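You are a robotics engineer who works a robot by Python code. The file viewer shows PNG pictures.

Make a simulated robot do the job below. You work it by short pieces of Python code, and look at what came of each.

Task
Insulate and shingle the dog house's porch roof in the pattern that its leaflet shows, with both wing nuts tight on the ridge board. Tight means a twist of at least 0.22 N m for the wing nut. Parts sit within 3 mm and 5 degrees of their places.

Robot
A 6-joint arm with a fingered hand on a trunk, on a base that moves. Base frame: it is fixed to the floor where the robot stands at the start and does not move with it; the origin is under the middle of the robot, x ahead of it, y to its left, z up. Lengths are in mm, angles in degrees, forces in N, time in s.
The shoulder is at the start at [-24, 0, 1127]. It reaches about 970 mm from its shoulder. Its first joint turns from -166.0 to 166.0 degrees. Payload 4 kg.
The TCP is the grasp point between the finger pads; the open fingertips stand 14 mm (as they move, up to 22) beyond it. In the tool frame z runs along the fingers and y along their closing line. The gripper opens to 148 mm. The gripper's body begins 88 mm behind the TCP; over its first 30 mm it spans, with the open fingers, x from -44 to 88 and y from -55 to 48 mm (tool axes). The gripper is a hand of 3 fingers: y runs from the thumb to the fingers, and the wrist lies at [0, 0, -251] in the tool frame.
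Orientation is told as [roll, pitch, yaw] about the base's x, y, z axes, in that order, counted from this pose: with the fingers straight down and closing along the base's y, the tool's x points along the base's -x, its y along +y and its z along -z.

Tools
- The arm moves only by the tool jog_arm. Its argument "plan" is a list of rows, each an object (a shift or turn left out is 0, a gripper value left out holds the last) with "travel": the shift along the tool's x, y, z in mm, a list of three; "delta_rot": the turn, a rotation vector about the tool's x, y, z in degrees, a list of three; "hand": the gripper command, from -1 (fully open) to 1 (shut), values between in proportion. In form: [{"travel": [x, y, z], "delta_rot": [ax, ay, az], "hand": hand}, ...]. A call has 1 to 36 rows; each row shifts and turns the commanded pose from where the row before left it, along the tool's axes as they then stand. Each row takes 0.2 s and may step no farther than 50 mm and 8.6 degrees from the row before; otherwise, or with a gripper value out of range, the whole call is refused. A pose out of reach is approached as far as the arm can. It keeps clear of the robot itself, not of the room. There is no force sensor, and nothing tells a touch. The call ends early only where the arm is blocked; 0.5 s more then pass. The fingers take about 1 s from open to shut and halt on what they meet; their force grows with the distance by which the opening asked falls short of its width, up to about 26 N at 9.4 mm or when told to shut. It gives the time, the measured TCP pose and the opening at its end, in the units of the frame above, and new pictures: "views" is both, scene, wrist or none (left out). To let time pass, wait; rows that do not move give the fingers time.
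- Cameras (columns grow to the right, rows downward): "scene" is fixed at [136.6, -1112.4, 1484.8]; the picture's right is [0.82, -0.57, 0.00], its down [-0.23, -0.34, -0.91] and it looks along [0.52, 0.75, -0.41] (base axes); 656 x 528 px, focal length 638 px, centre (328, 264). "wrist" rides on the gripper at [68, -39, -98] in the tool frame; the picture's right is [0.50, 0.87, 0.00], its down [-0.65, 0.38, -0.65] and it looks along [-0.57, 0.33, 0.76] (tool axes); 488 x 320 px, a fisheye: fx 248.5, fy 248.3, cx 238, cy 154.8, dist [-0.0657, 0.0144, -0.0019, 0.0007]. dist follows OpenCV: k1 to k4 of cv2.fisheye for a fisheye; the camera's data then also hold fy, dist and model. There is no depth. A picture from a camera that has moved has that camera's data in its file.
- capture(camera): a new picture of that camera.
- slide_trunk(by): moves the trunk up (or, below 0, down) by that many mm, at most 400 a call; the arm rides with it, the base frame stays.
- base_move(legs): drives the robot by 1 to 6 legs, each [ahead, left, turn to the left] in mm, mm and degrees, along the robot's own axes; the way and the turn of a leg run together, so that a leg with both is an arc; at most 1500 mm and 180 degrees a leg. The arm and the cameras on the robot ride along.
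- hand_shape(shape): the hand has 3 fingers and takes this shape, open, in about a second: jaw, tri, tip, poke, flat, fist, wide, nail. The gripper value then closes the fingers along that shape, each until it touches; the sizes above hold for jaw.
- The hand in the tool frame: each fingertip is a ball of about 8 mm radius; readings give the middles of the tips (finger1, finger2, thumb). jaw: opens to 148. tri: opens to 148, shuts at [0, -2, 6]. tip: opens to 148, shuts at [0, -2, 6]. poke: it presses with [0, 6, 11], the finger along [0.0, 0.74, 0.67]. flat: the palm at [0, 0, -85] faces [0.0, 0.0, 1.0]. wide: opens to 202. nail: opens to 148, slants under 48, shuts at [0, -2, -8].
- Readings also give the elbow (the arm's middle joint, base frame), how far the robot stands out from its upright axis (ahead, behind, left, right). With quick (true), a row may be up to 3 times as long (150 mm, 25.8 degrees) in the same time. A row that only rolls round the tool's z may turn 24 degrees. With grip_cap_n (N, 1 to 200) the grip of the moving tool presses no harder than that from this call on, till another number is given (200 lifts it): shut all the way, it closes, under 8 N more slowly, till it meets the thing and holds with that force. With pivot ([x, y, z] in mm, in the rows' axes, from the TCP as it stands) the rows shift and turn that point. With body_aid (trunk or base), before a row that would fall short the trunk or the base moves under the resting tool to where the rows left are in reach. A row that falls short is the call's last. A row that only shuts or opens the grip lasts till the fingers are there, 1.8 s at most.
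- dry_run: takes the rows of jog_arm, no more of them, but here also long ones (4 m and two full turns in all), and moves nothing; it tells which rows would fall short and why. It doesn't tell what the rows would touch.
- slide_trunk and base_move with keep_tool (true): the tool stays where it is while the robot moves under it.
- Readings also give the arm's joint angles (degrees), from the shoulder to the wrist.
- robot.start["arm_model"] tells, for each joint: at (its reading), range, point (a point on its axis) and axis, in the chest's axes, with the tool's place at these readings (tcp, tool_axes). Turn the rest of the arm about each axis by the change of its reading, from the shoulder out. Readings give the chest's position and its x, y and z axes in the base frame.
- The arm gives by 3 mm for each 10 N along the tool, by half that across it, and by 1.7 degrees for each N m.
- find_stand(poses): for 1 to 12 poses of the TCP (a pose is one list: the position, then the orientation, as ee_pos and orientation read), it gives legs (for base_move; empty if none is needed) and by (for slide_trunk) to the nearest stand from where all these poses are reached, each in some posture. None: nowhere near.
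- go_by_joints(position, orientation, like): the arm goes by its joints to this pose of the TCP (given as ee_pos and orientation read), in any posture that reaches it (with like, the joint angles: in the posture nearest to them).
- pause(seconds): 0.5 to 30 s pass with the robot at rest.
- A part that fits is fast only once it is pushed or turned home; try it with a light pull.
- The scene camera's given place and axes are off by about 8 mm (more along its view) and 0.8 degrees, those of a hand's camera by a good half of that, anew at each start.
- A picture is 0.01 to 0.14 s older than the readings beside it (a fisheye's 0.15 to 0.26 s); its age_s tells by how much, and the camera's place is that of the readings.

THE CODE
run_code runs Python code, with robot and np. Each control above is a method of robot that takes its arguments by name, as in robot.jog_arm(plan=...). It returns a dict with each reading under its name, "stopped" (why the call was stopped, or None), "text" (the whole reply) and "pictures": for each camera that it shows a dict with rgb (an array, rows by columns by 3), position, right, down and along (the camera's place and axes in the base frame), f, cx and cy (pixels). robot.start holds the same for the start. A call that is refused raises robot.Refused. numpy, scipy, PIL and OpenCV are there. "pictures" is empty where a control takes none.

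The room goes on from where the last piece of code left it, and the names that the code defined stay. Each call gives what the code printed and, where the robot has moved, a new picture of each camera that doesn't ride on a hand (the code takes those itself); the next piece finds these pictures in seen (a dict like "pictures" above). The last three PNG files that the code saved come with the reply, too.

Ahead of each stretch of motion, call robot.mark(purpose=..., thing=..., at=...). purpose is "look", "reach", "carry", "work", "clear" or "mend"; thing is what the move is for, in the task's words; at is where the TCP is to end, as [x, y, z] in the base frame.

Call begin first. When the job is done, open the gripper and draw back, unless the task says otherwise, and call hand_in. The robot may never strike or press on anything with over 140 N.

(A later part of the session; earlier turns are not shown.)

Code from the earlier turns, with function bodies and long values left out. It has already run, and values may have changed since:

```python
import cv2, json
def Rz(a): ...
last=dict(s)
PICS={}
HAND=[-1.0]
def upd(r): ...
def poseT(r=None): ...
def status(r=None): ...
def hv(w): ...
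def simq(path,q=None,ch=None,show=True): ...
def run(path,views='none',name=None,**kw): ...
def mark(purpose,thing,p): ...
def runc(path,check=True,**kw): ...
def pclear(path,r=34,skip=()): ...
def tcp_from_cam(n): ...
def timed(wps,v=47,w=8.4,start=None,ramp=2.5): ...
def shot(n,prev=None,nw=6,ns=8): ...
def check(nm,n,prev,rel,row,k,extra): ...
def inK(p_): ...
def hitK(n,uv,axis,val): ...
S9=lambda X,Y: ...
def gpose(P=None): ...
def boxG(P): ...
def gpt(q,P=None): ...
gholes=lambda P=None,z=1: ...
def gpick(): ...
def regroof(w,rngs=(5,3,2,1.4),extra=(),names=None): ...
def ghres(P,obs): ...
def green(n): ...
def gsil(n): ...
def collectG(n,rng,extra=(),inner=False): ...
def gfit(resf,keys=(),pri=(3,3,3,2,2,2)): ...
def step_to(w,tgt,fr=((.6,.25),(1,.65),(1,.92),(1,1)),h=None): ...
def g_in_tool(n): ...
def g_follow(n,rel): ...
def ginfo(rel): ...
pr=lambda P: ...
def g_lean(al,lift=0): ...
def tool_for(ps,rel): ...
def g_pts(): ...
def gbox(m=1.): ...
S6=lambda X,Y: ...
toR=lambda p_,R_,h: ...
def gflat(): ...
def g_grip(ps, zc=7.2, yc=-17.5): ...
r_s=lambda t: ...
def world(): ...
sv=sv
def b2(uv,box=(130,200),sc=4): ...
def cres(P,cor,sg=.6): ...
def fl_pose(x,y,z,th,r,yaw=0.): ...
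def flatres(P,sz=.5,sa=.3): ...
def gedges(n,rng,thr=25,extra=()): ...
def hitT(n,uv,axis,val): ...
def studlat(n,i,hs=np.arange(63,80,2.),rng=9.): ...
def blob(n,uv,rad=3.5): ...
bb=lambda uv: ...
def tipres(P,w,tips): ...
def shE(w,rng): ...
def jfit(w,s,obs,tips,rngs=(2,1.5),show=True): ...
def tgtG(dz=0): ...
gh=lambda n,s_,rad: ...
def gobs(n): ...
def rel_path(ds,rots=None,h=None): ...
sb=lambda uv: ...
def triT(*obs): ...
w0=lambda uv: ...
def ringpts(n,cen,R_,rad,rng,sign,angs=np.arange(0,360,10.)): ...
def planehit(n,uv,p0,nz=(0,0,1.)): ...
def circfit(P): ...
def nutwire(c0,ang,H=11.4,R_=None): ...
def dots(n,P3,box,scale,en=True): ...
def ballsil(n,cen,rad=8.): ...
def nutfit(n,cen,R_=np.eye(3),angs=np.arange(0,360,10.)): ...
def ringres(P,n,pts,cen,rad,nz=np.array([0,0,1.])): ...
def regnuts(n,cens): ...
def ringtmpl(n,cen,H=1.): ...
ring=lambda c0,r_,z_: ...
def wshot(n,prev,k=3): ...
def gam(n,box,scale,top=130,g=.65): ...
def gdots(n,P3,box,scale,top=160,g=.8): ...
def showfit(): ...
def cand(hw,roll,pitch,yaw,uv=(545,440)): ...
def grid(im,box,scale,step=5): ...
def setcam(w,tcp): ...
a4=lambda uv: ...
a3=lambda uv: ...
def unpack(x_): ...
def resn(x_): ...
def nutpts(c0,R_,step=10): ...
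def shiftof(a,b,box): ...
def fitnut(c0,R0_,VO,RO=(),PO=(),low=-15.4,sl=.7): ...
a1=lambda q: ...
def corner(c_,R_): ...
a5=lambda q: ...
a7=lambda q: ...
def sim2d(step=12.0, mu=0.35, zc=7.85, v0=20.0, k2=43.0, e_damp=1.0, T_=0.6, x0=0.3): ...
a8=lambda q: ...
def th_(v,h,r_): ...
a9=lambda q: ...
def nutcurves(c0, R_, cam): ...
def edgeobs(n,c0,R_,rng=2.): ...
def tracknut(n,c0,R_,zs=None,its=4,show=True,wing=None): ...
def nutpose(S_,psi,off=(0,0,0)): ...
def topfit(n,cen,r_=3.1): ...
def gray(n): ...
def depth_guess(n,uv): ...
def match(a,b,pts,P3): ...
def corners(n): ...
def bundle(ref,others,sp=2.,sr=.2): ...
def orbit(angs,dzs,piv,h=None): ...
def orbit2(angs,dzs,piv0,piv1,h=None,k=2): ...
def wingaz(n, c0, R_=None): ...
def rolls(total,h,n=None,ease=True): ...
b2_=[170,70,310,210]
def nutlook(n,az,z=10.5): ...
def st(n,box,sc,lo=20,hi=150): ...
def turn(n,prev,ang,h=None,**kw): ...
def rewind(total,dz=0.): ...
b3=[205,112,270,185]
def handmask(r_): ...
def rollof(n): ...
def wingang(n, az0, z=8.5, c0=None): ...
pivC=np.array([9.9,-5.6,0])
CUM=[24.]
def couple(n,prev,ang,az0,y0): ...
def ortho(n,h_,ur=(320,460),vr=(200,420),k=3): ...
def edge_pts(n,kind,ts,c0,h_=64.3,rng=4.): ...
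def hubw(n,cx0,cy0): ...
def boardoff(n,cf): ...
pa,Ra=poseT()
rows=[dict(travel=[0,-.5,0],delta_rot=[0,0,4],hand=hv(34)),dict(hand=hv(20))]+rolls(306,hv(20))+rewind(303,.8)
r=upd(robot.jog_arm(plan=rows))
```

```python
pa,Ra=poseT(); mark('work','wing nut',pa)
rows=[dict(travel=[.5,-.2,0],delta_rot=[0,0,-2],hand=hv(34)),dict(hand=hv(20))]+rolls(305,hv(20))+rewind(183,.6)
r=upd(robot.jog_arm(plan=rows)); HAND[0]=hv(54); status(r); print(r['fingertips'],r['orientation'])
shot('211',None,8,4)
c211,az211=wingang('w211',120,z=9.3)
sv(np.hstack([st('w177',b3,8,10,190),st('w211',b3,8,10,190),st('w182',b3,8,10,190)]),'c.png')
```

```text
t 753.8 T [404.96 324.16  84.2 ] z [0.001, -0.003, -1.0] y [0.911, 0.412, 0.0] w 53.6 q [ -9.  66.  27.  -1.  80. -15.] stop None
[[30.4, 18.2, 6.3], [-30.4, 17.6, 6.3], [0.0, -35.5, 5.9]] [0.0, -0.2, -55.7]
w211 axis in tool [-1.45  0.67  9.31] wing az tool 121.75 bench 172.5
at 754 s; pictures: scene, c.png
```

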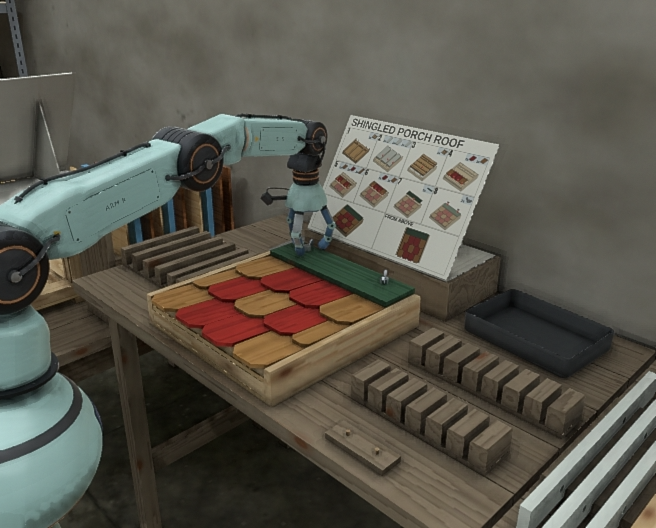

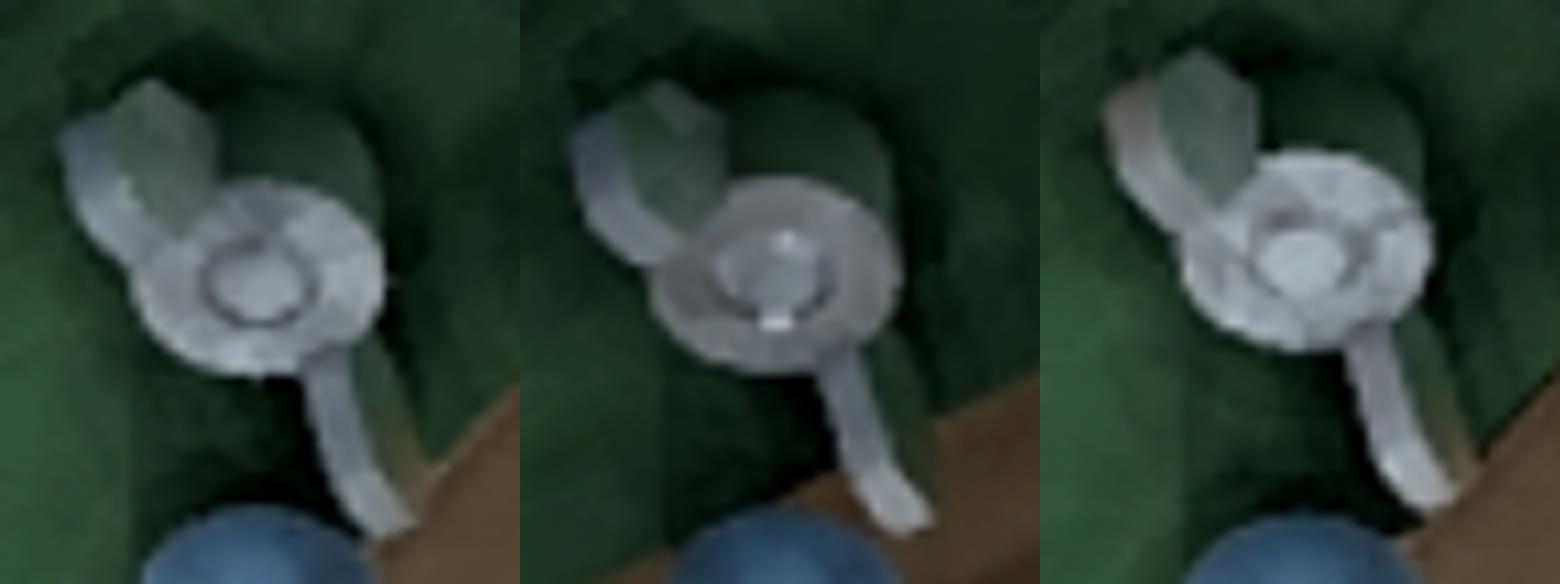

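```python
pa,Ra=poseT(); mark('work','wing nut',pa)
rows=[dict(travel=[-1.,.3,0],hand=hv(34)),dict(hand=hv(20))]+rolls(183,hv(20))+rewind(160,-1.)
r=upd(robot.jog_arm(plan=rows)); HAND[0]=hv(54); status(r); print(r['fingertips'],r['orientation'])
shot('212',None,8,4)
c212,az212=wingang('w212',97,z=10.5)
sv(np.hstack([gam('w187',b2_,5,170,.8),gam('w212',b2_,5,170,.8)]),'b.png')
```

```text
t 759.7 T [405.53 323.96  87.2 ] z [0.002, 0.002, -1.0] y [1.0, 0.024, 0.002] w 53.8 q [-9. 67. 25. -1. 80.  8.] stop None
[[29.4, 17.7, 6.9], [-30.4, 17.6, 6.3], [0.0, -35.5, 5.9]] [0.1, 0.1, -78.6]
w212 axis in tool [-1.82 -0.29 10.5 ] wing az tool 95.0 bench 176.4
at 760 s; pictures: scene, b.png
```

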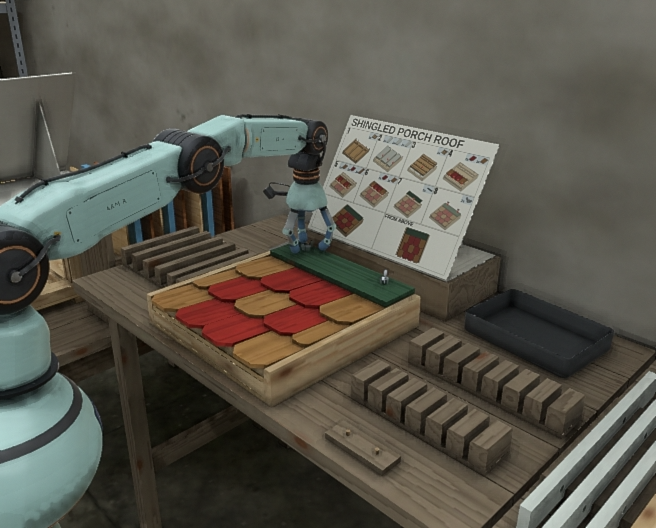

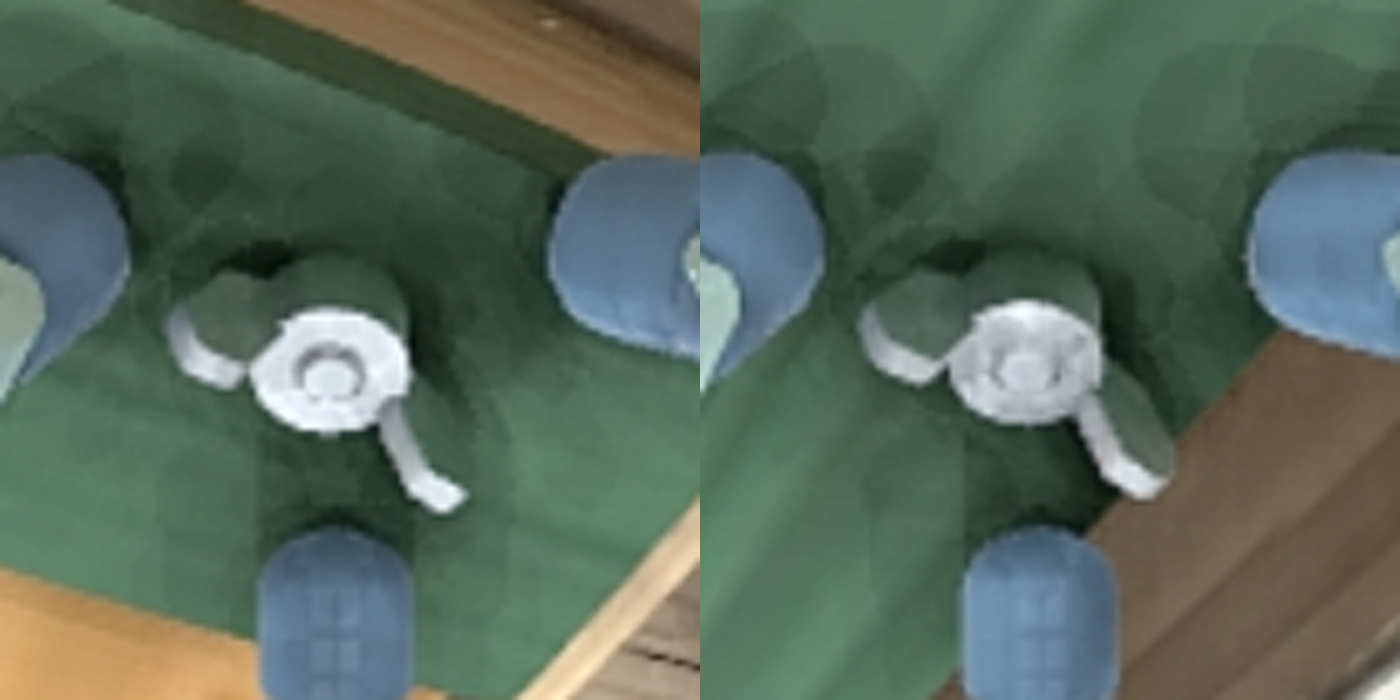

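```python
pa,Ra=poseT(); sh=np.array([-2.1,-.15,0])-pivC+[0,0,-.5]; print(sh)
c_0=pa+Ra@(sh+pivC)
Q,e=simq([(c_0-Ra@Rz(a)@pivC,Ra@Rz(a),0) for a in np.arange(0,161,10.)]); print(Q[[0,3,6,-1]].round())
assert Q[:,2].min()>12
pth=[(pa,Ra,HAND[0]),(pa+Ra@(sh*.6),Ra,hv(54)),(pa+Ra@sh,Ra,hv(54)),(pa+Ra@sh,Ra,hv(40)),(pa+Ra@sh,Ra,hv(28))]+[(c_0-Ra@Rz(a)@pivC,Ra@Rz(a),hv(28)) for a in(4,12,20,28,36,44,52,58,60)]
mark('work','wing nut',pth[-1][0]); y0B=last['orientation'][2]-.25
r=run(pth,grip_cap_n=200); CUM[0]=60; print(r['fingertips'],r['joint angles'],'yaw lag',round((r['orientation'][2]-(y0B-CUM[0])+180)%360-180,2))
shot('213',None,8,4)
pc,Rc=tcp_from_cam('w213'); c213,az213=wingang('w213',86,c0=pc+Rc@[9.5,-5.5,10.5])
sv(np.hstack([gam('w189',b2_,5,170,.8),gam('w213',b2_,5,170,.8)]),'b.png')
```

```text
[-12.     5.45  -0.5 ]
rows 16 err 0.1 margin 3 max dq [ 0.  1.  2.  0.  1. 10.] end [-10.  61.  36.  -1.  75. 169.]
[[ -8.  67.  25.  -1.  81.   7.]
 [ -8.  64.  31.  -1.  77.  37.]
 [ -8.  62.  36.  -1.  75.  67.]
 [-10.  61.  36.  -1.  75. 169.]]
t 764.5 T [400.84 312.3   87.6 ] z [0.002, -0.001, -1.0] y [0.52, -0.854, 0.002] w 28.3 q [-8. 63. 33. -1. 76. 67.] stop None
[[21.1, 10.7, 7.2], [-19.6, 11.0, 6.3], [-0.6, -22.6, 5.7]] [-8.2, 63.0, 0.0, 33.2, -1.2, 76.3, 67.2] yaw lag 0.25
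w213 axis in tool [ 8.93 -7.24 10.52] wing az tool 84.0 bench 127.4
at 765 s; pictures: scene, b.png
```

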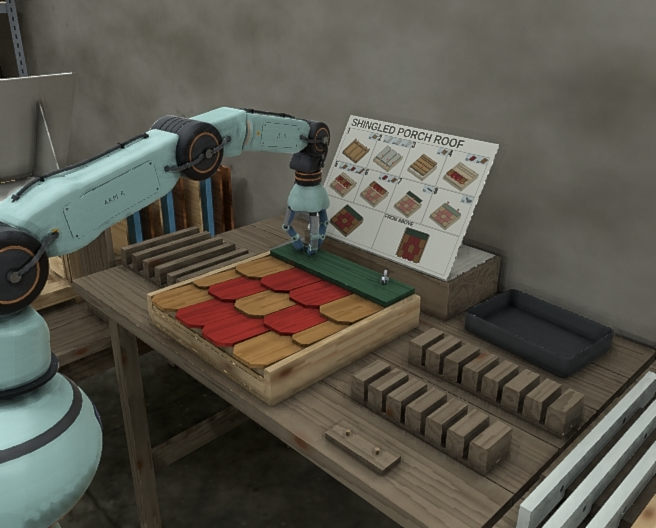

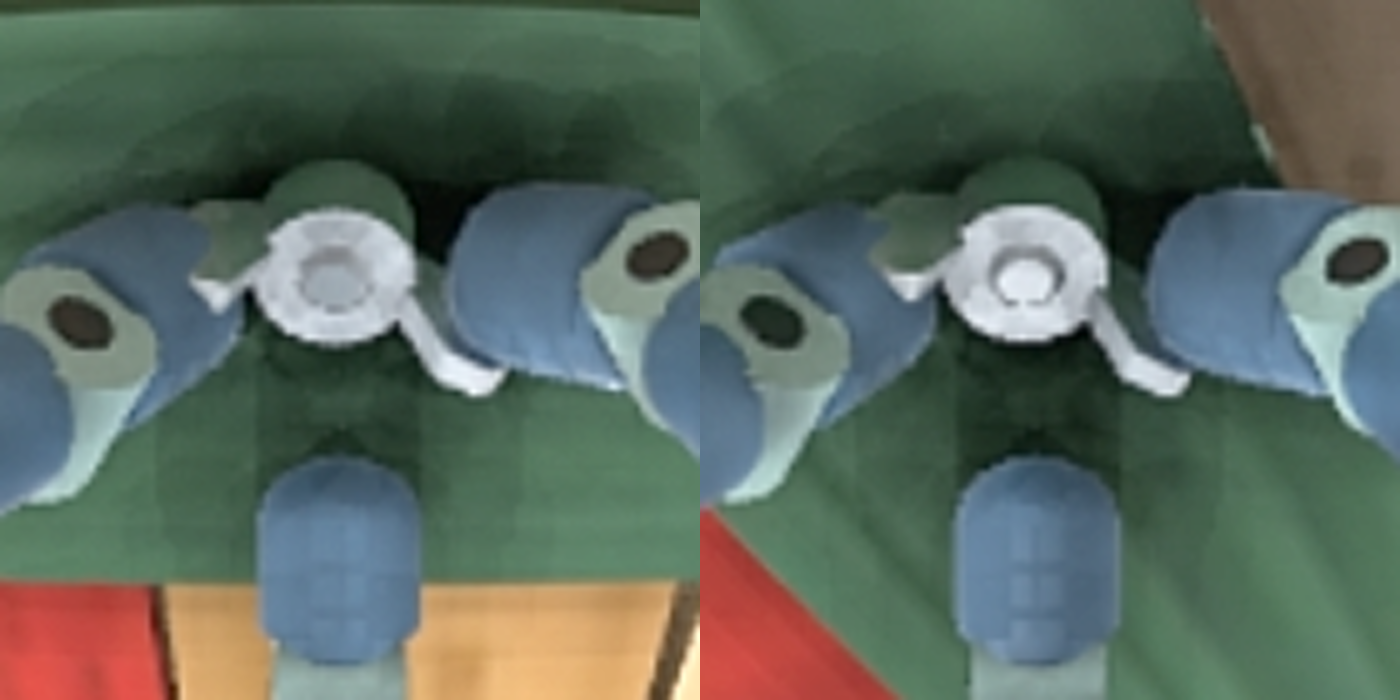

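```python
def couple2(n,prev,ang,az0,p0=None):
    k=max(2,int(np.ceil(ang/7))); path=orbit2(np.linspace(0,ang,k+1)[1:],[0]*k,pivC if p0 is None else np.array(p0),pivC,k=k); mark('work','wing nut',path[-1][0])
    r=run(path); CUM[0]+=ang; print(r['fingertips'],r['joint angles'],'yaw lag',round((r['orientation'][2]-(y0B-CUM[0])+180)%360-180,2))
    shot(n,None,8,4); w='w'+n
    pc,Rc=tcp_from_cam(w); c_,az=wingang(w,az0,c0=pc+Rc@[9.5,-5.5,10.5])
    sv(np.hstack([gam('w'+prev,b2_,5,170,.8),gam(w,b2_,5,170,.8)]),'b.png')
couple2('214','191',35,82,p0=[9.4,-6.8,0])
```

```text
t 766.5 T [395.57 316.38  86.9 ] z [0.003, -0.002, -1.0] y [-0.058, -0.998, 0.002] w 27.5 q [ -9.  61.  37.  -1.  74. 102.] stop None
[[22.0, 11.3, 7.1], [-19.6, 11.0, 6.3], [-0.2, -21.0, 5.8]] [-8.7, 61.1, 0.0, 37.0, -1.3, 74.3, 102.4] yaw lag 0.65
w214 axis in tool [ 8.65 -6.93 10.5 ] wing az tool 77.75 bench 99.1
at 767 s; pictures: scene, b.png
```

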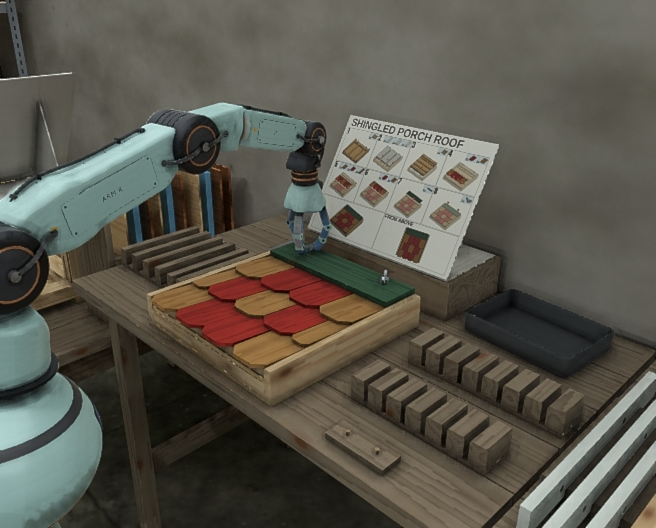

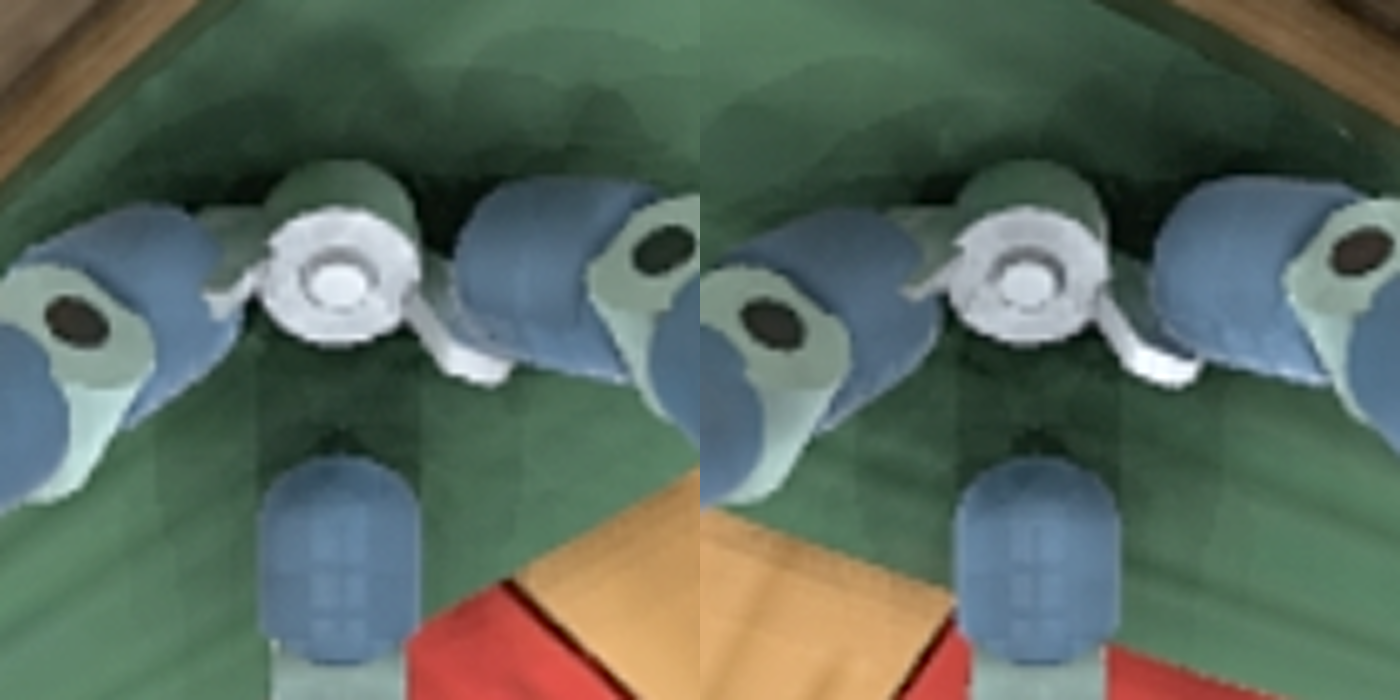

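```python
couple2('215','191',18,76)
```

```text
t 768.2 T [394.5  321.84  87.3 ] z [0.007, -0.001, -1.0] y [-0.357, -0.934, -0.002] w 28.0 q [ -9.  61.  38.  -1.  74. 120.] stop None
[[22.5, 11.3, 6.7], [-19.6, 11.0, 6.3], [0.6, -21.1, 5.8]] [-9.0, 60.6, 0.0, 38.1, -1.3, 73.6, 120.2] yaw lag 1.05
w215 axis in tool [ 9.25 -6.43 10.52] wing az tool 76.5 bench 82.7
at 769 s; pictures: scene, b.png
```

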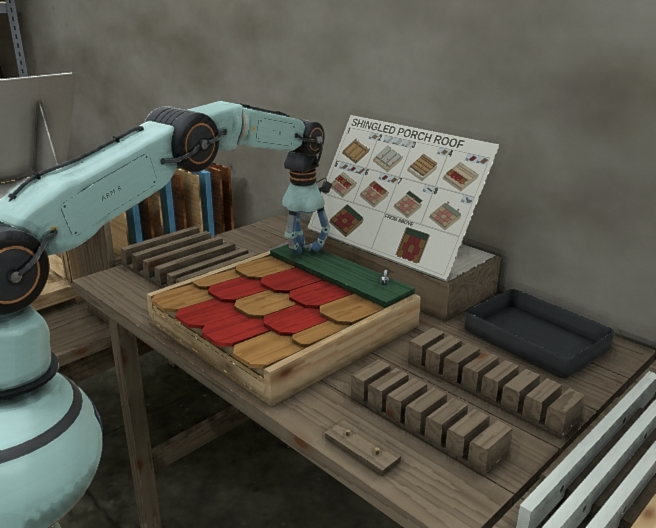

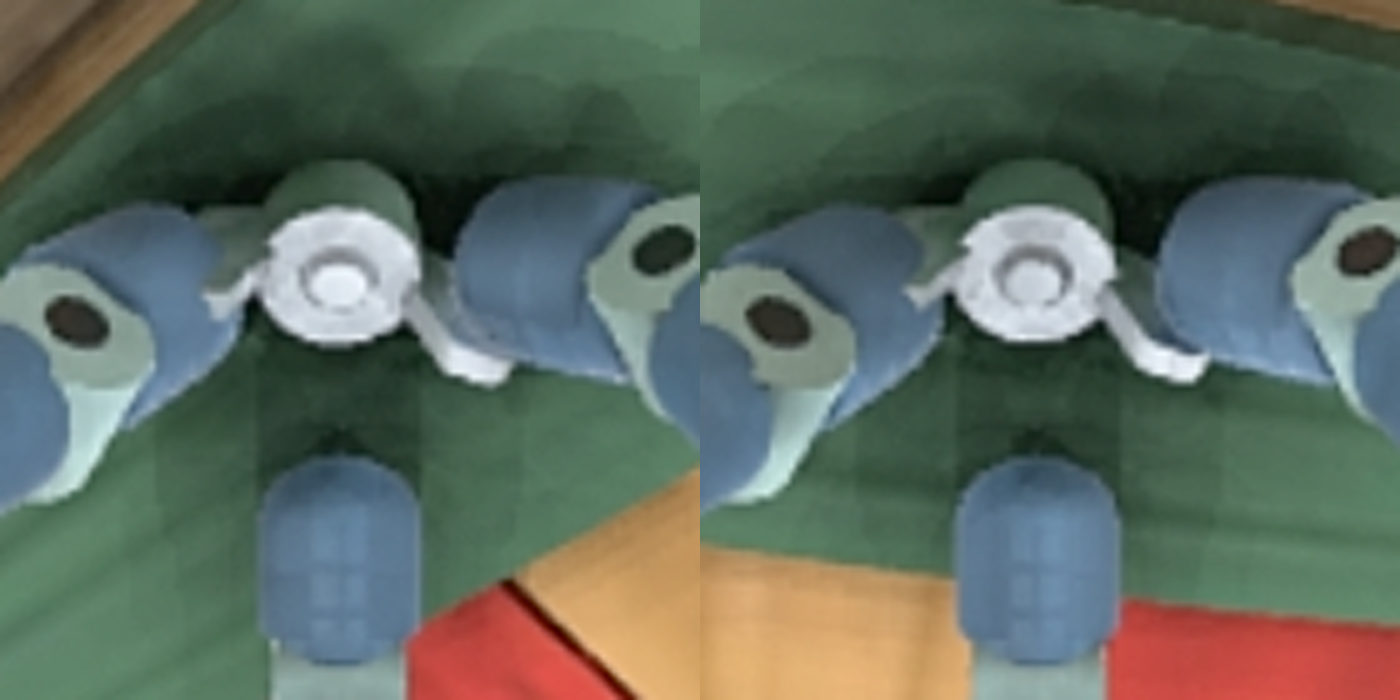

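```python
pa,Ra=poseT(); mark('clear','wing nut',pa)
r=upd(robot.jog_arm(plan=[dict(travel=[-2,0,0],hand=hv(48)),dict(hand=hv(64))])); HAND[0]=hv(64); status(r); print(r['orientation'],r['joint angles'],'yaw lag',round((r['orientation'][2]-(y0B-CUM[0])+180)%360-180,2))
shot('216',None,8,6); hm=handmask(0)
_=bundle('w216',['w215'],sp=3.,sr=.5); _=bundle('w216',['w215'],sp=3.,sr=.5)
print('spring-back',round(rollof('w215')-rollof('w216'),2))
pc,Rc=tcp_from_cam('w216'); c216,az216=wingang('w216',75,c0=pc+Rc@[11.5,-5.5,10.5])
sv(np.hstack([gam('w192',b2_,5,170,.8),gam('w216',b2_,5,170,.8)]),'b.png')
sv(cv2.resize(PICS['w216']['rgb'],None,fx=2,fy=2,interpolation=cv2.INTER_CUBIC),'a.png')
```

```text
t 769.8 T [392.43 322.21  87.8 ] z [0.002, 0.001, -1.0] y [-0.368, -0.93, -0.002] w 64.0 q [ -9.  60.  39.  -1.  73. 121.] stop None
[-0.1, 0.1, 168.4] [-9.1, 60.1, 0.0, 39.0, -1.2, 73.3, 121.1] yaw lag 0.35
w215 100 tcp [393.39 322.33  87.26] z [0.29 0.15] sd [0.06 0.07 0.08 0.01 0.03 0.01]
med res px 0.19092687867944136
w215 100 tcp [393.33 322.54  86.98] z [0.23 0.12] sd [0.05 0.05 0.06 0.01 0.02 0.01]
med res px 0.16520167007339204
spring-back 0.91
w216 axis in tool [11.52 -5.97 10.52] wing az tool 75.0 bench 83.3
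at 770 s; pictures: scene, b.png, a.png
```

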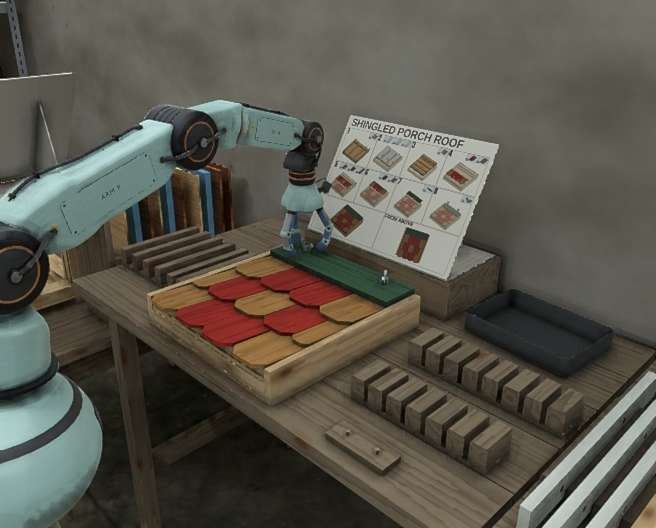

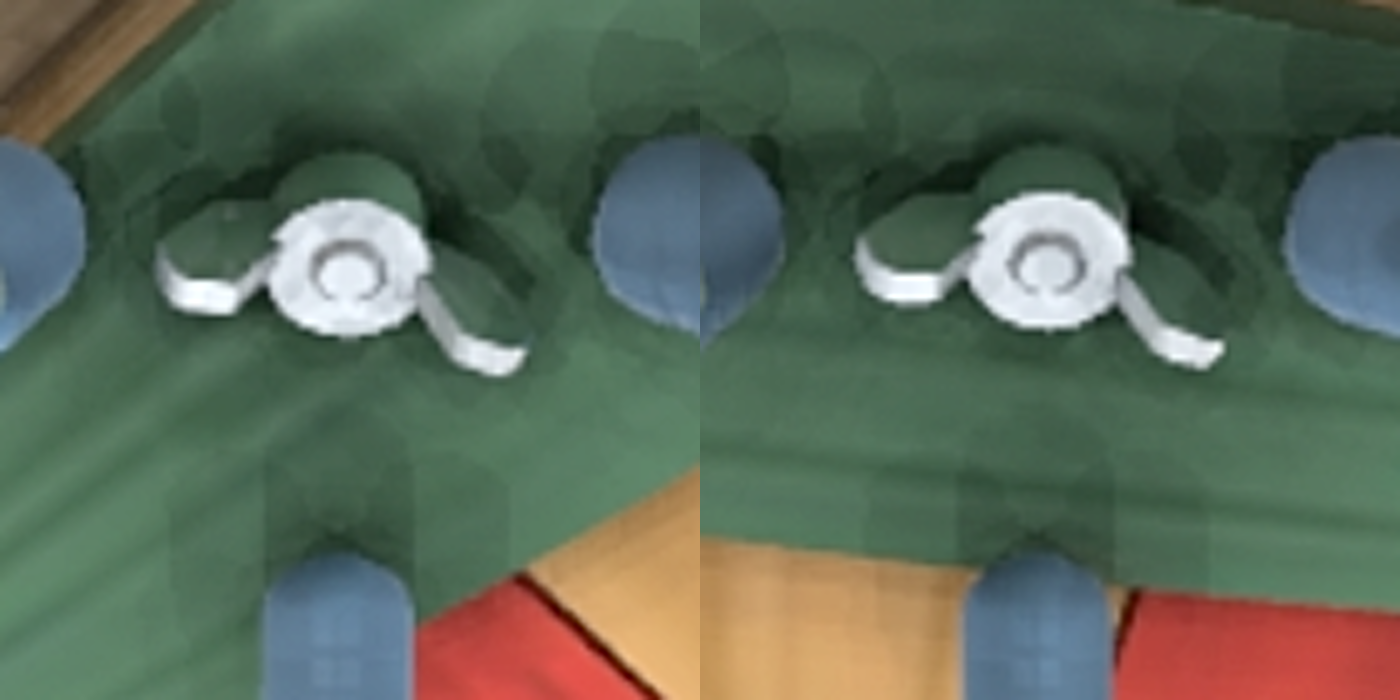

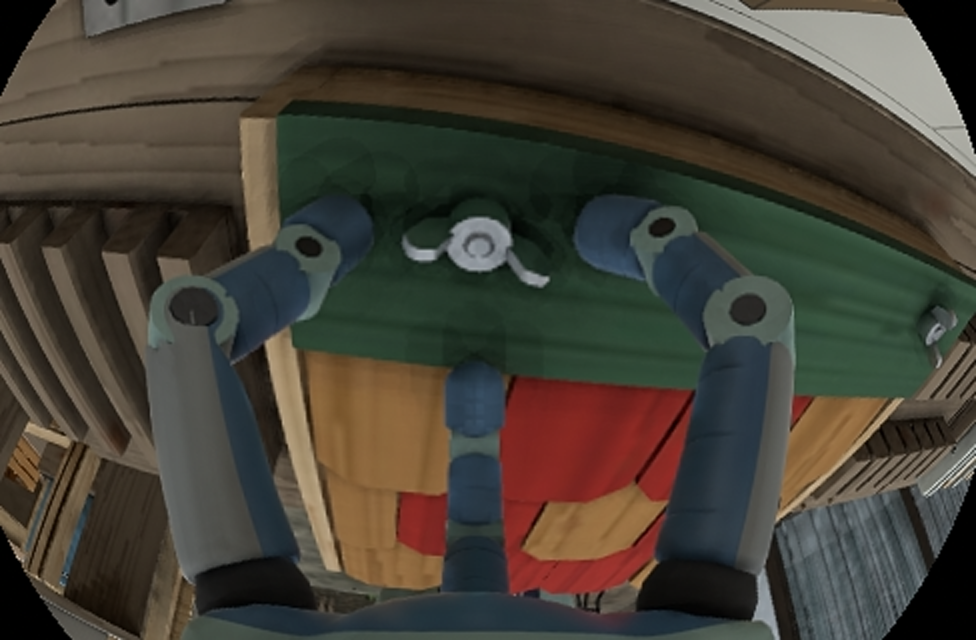

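```python
pa,Ra=poseT(); end=np.array([110.,230.,300.])
wps=[(pa+[-2,0,26],Ra,hv(64)),(pa+[-55,-12,85],Ra,hv(100)),(end,Ra,-1.)]
path=timed(wps,v=42,w=8.2); hs=[hv(64)]*3+[hv(92),hv(120),-1.]; path=[(p_,R_,hs[min(i,len(hs)-1)]) for i,(p_,R_,_) in enumerate(path)]
Q,e=simq(path); print(pclear(path[2:]),np.array([p[0] for p in path]).round())
mark('clear','porch roof',end)
r=runc(path)
shot('217',None,6,10)
sv(gam('s217',[135,215,435,420],4,210,.9),'a.png')
sv(np.hstack([gam('s217',[290,225,420,305],6,210,.9),gam('s192',[290,225,420,305],6,210,.9)]),'b.png')
sv(cv2.resize(PICS['w217']['rgb'],None,fx=2,fy=2,interpolation=cv2.INTER_CUBIC),'c.png')
```

```text
rows 10 err 0.2 margin 37 max dq [ 2. 10. 15.  0.  5.  2.] end [ -3.  -1. 108.  -0.  65. 115.]
(-22.0, 'leaf', 46) [[392. 322.  88.]
 [392. 322.  96.]
 [384. 321. 130.]
 [349. 313. 164.]
 [311. 303. 194.]
 [273. 292. 222.]
 [233. 278. 247.]
 [192. 263. 269.]
 [149. 246. 288.]
 [118. 233. 298.]
 [110. 230. 300.]]
rows 10 err 0.2 margin 37 max dq [ 2. 10. 15.  0.  5.  2.] end [ -3.  -1. 108.  -0.  65. 115.]
t 772.7 T [111.35 230.02 297.6 ] z [0.005, 0.002, -1.0] y [-0.368, -0.93, -0.003] w 147.8 q [ -2.  -0. 108.  -0.  65. 114.] stop None
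at 773 s; pictures: scene, a.png, b.png, c.png
```

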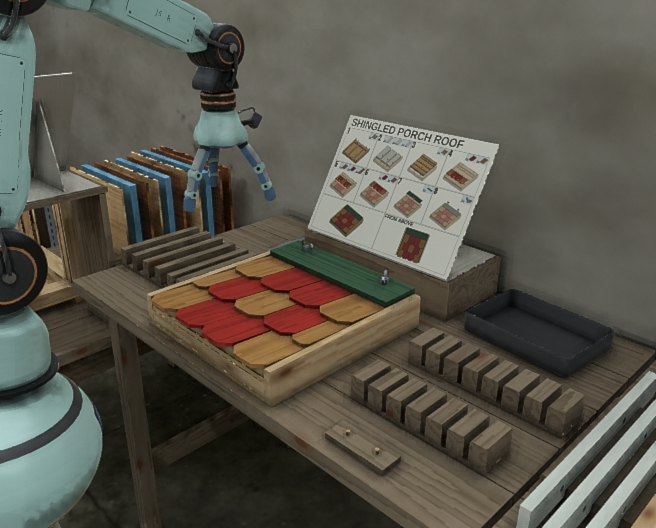

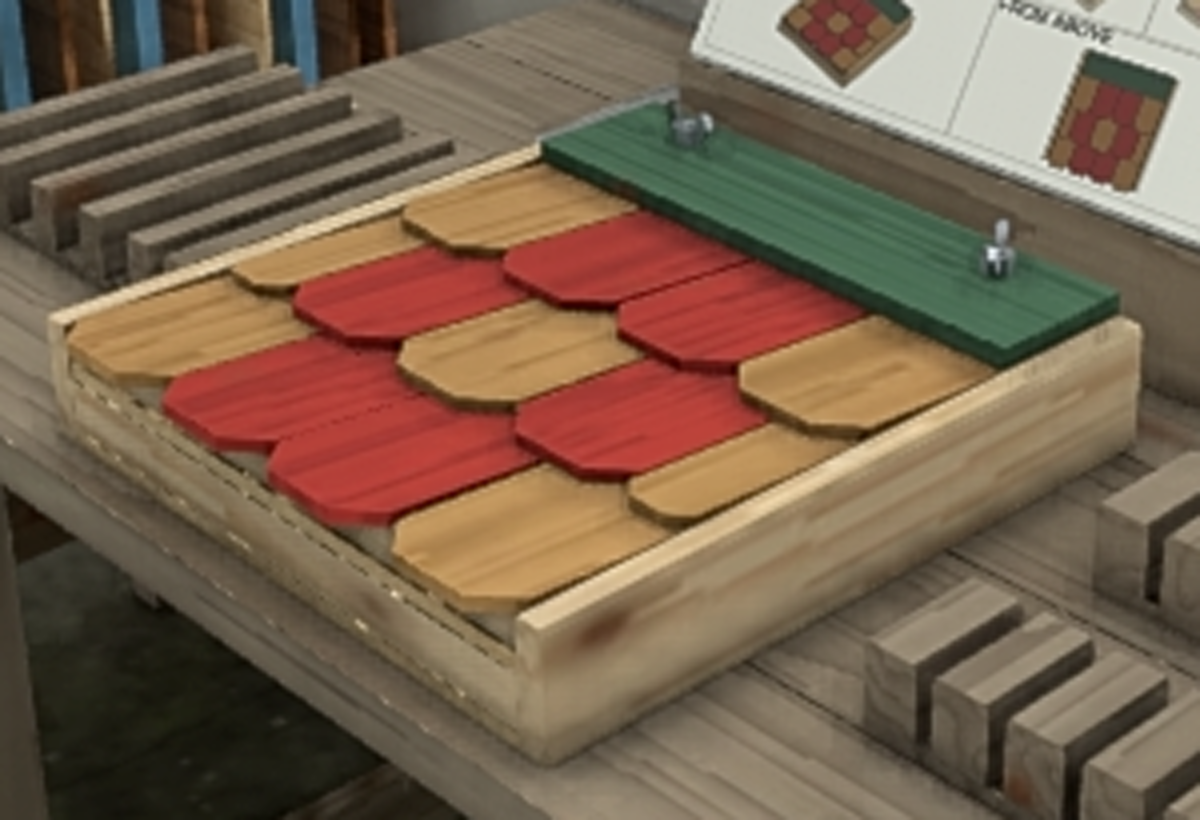

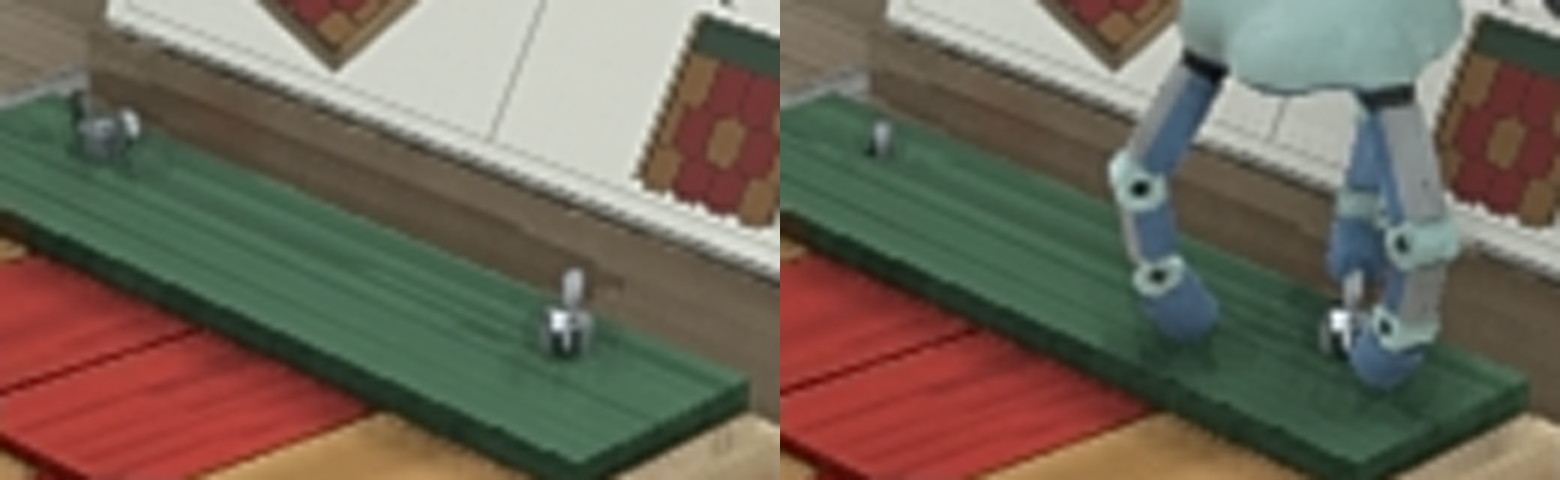

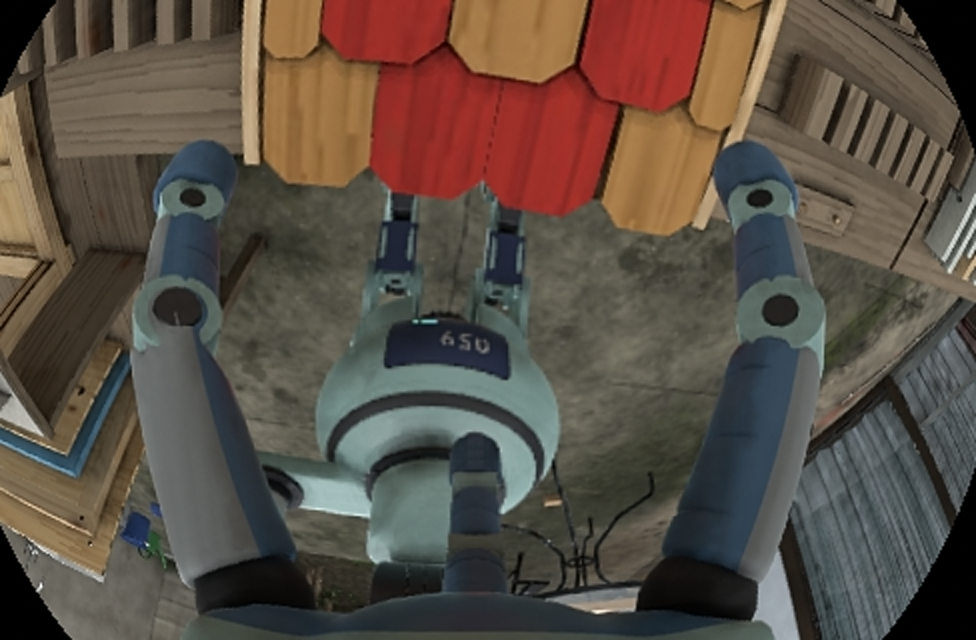

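```python
ref='s193' if False else 's161'
boxes=dict(leaflet=[440,150,498,262],leaf_left=[306,200,345,238],frameFR=[255,362,290,408],frameFL=[143,285,170,318],frameBR=[400,290,425,328],ridgeL=[265,238,295,266],ridgeR=[372,290,416,310],
 row1a=[150,290,190,316],row1b=[172,305,215,332],row1c=[200,322,240,350],row1d=[228,340,268,370],row2a=[190,276,222,294],row2b=[204,280,245,304],row2c=[230,296,275,320],row2d=[260,312,300,338],row2e=[288,330,322,350],row3a=[232,260,268,282],row3b=[256,272,296,296],row3c=[285,288,325,310],row3d=[315,300,360,326],tray=[465,288,615,375],holder=[322,440,350,462])
for nm,bx in boxes.items():
    try: print(nm,*shiftof('s153' if nm=='leaflet' else ref,'s217',bx))
    except Exception as e: print(nm,'x')
print('right nut since tightening',shiftof('s197','s217',[375,266,396,290]))
sv(np.hstack([gam('w197',[375,85,470,215],5,200,.9),cv2.resize(gam('w160',[385,20,488,175],1,200,.9),None,fx=650/155,fy=650/155,interpolation=cv2.INTER_CUBIC)[:650]]),'a.png')
```

```text
leaflet [-0.03 -0.02] 0.999
leaf_left [0.   0.03] 0.999
frameFR [-0.22  0.06] 0.977
frameFL [ 0.24 -0.14] 0.959
frameBR [ 0.21 -0.24] 0.989
ridgeL [-0.01  0.02] 0.995
ridgeR [-0.  0.] 0.987
row1a [ 0.22 -0.06] 0.968
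row1b [ 0.02 -0.2 ] 0.879
row1c [-0.14 -0.09] 0.964
row1d [ 0.12 -0.25] 0.962
row2a [0.11 0.01] 0.994
row2b [0.2 0. ] 0.986
row2c [0.15 0.01] 0.995
row2d [ 0.12 -0.05] 0.99
row2e [ 0.07 -0.06] 0.994
row3a [ 0.19 -0.03] 0.989
row3b [ 0.   -0.06] 0.994
row3c [0.02 0.03] 0.997
row3d [0.05 0.01] 0.996
tray [0.   0.03] 0.999
holder [ 0.07 -0.08] 0.996
right nut since tightening (array([-0.15, -0.19], dtype=float32), 0.958)
at 773 s; pictures: a.png
```

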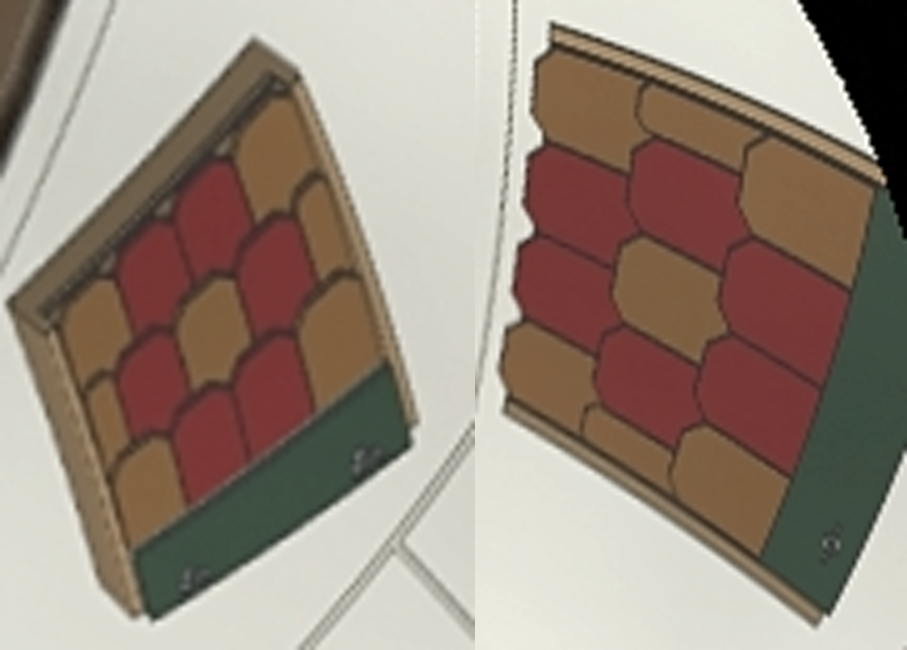

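Request:
hand_in()

```text
Handed in.
```

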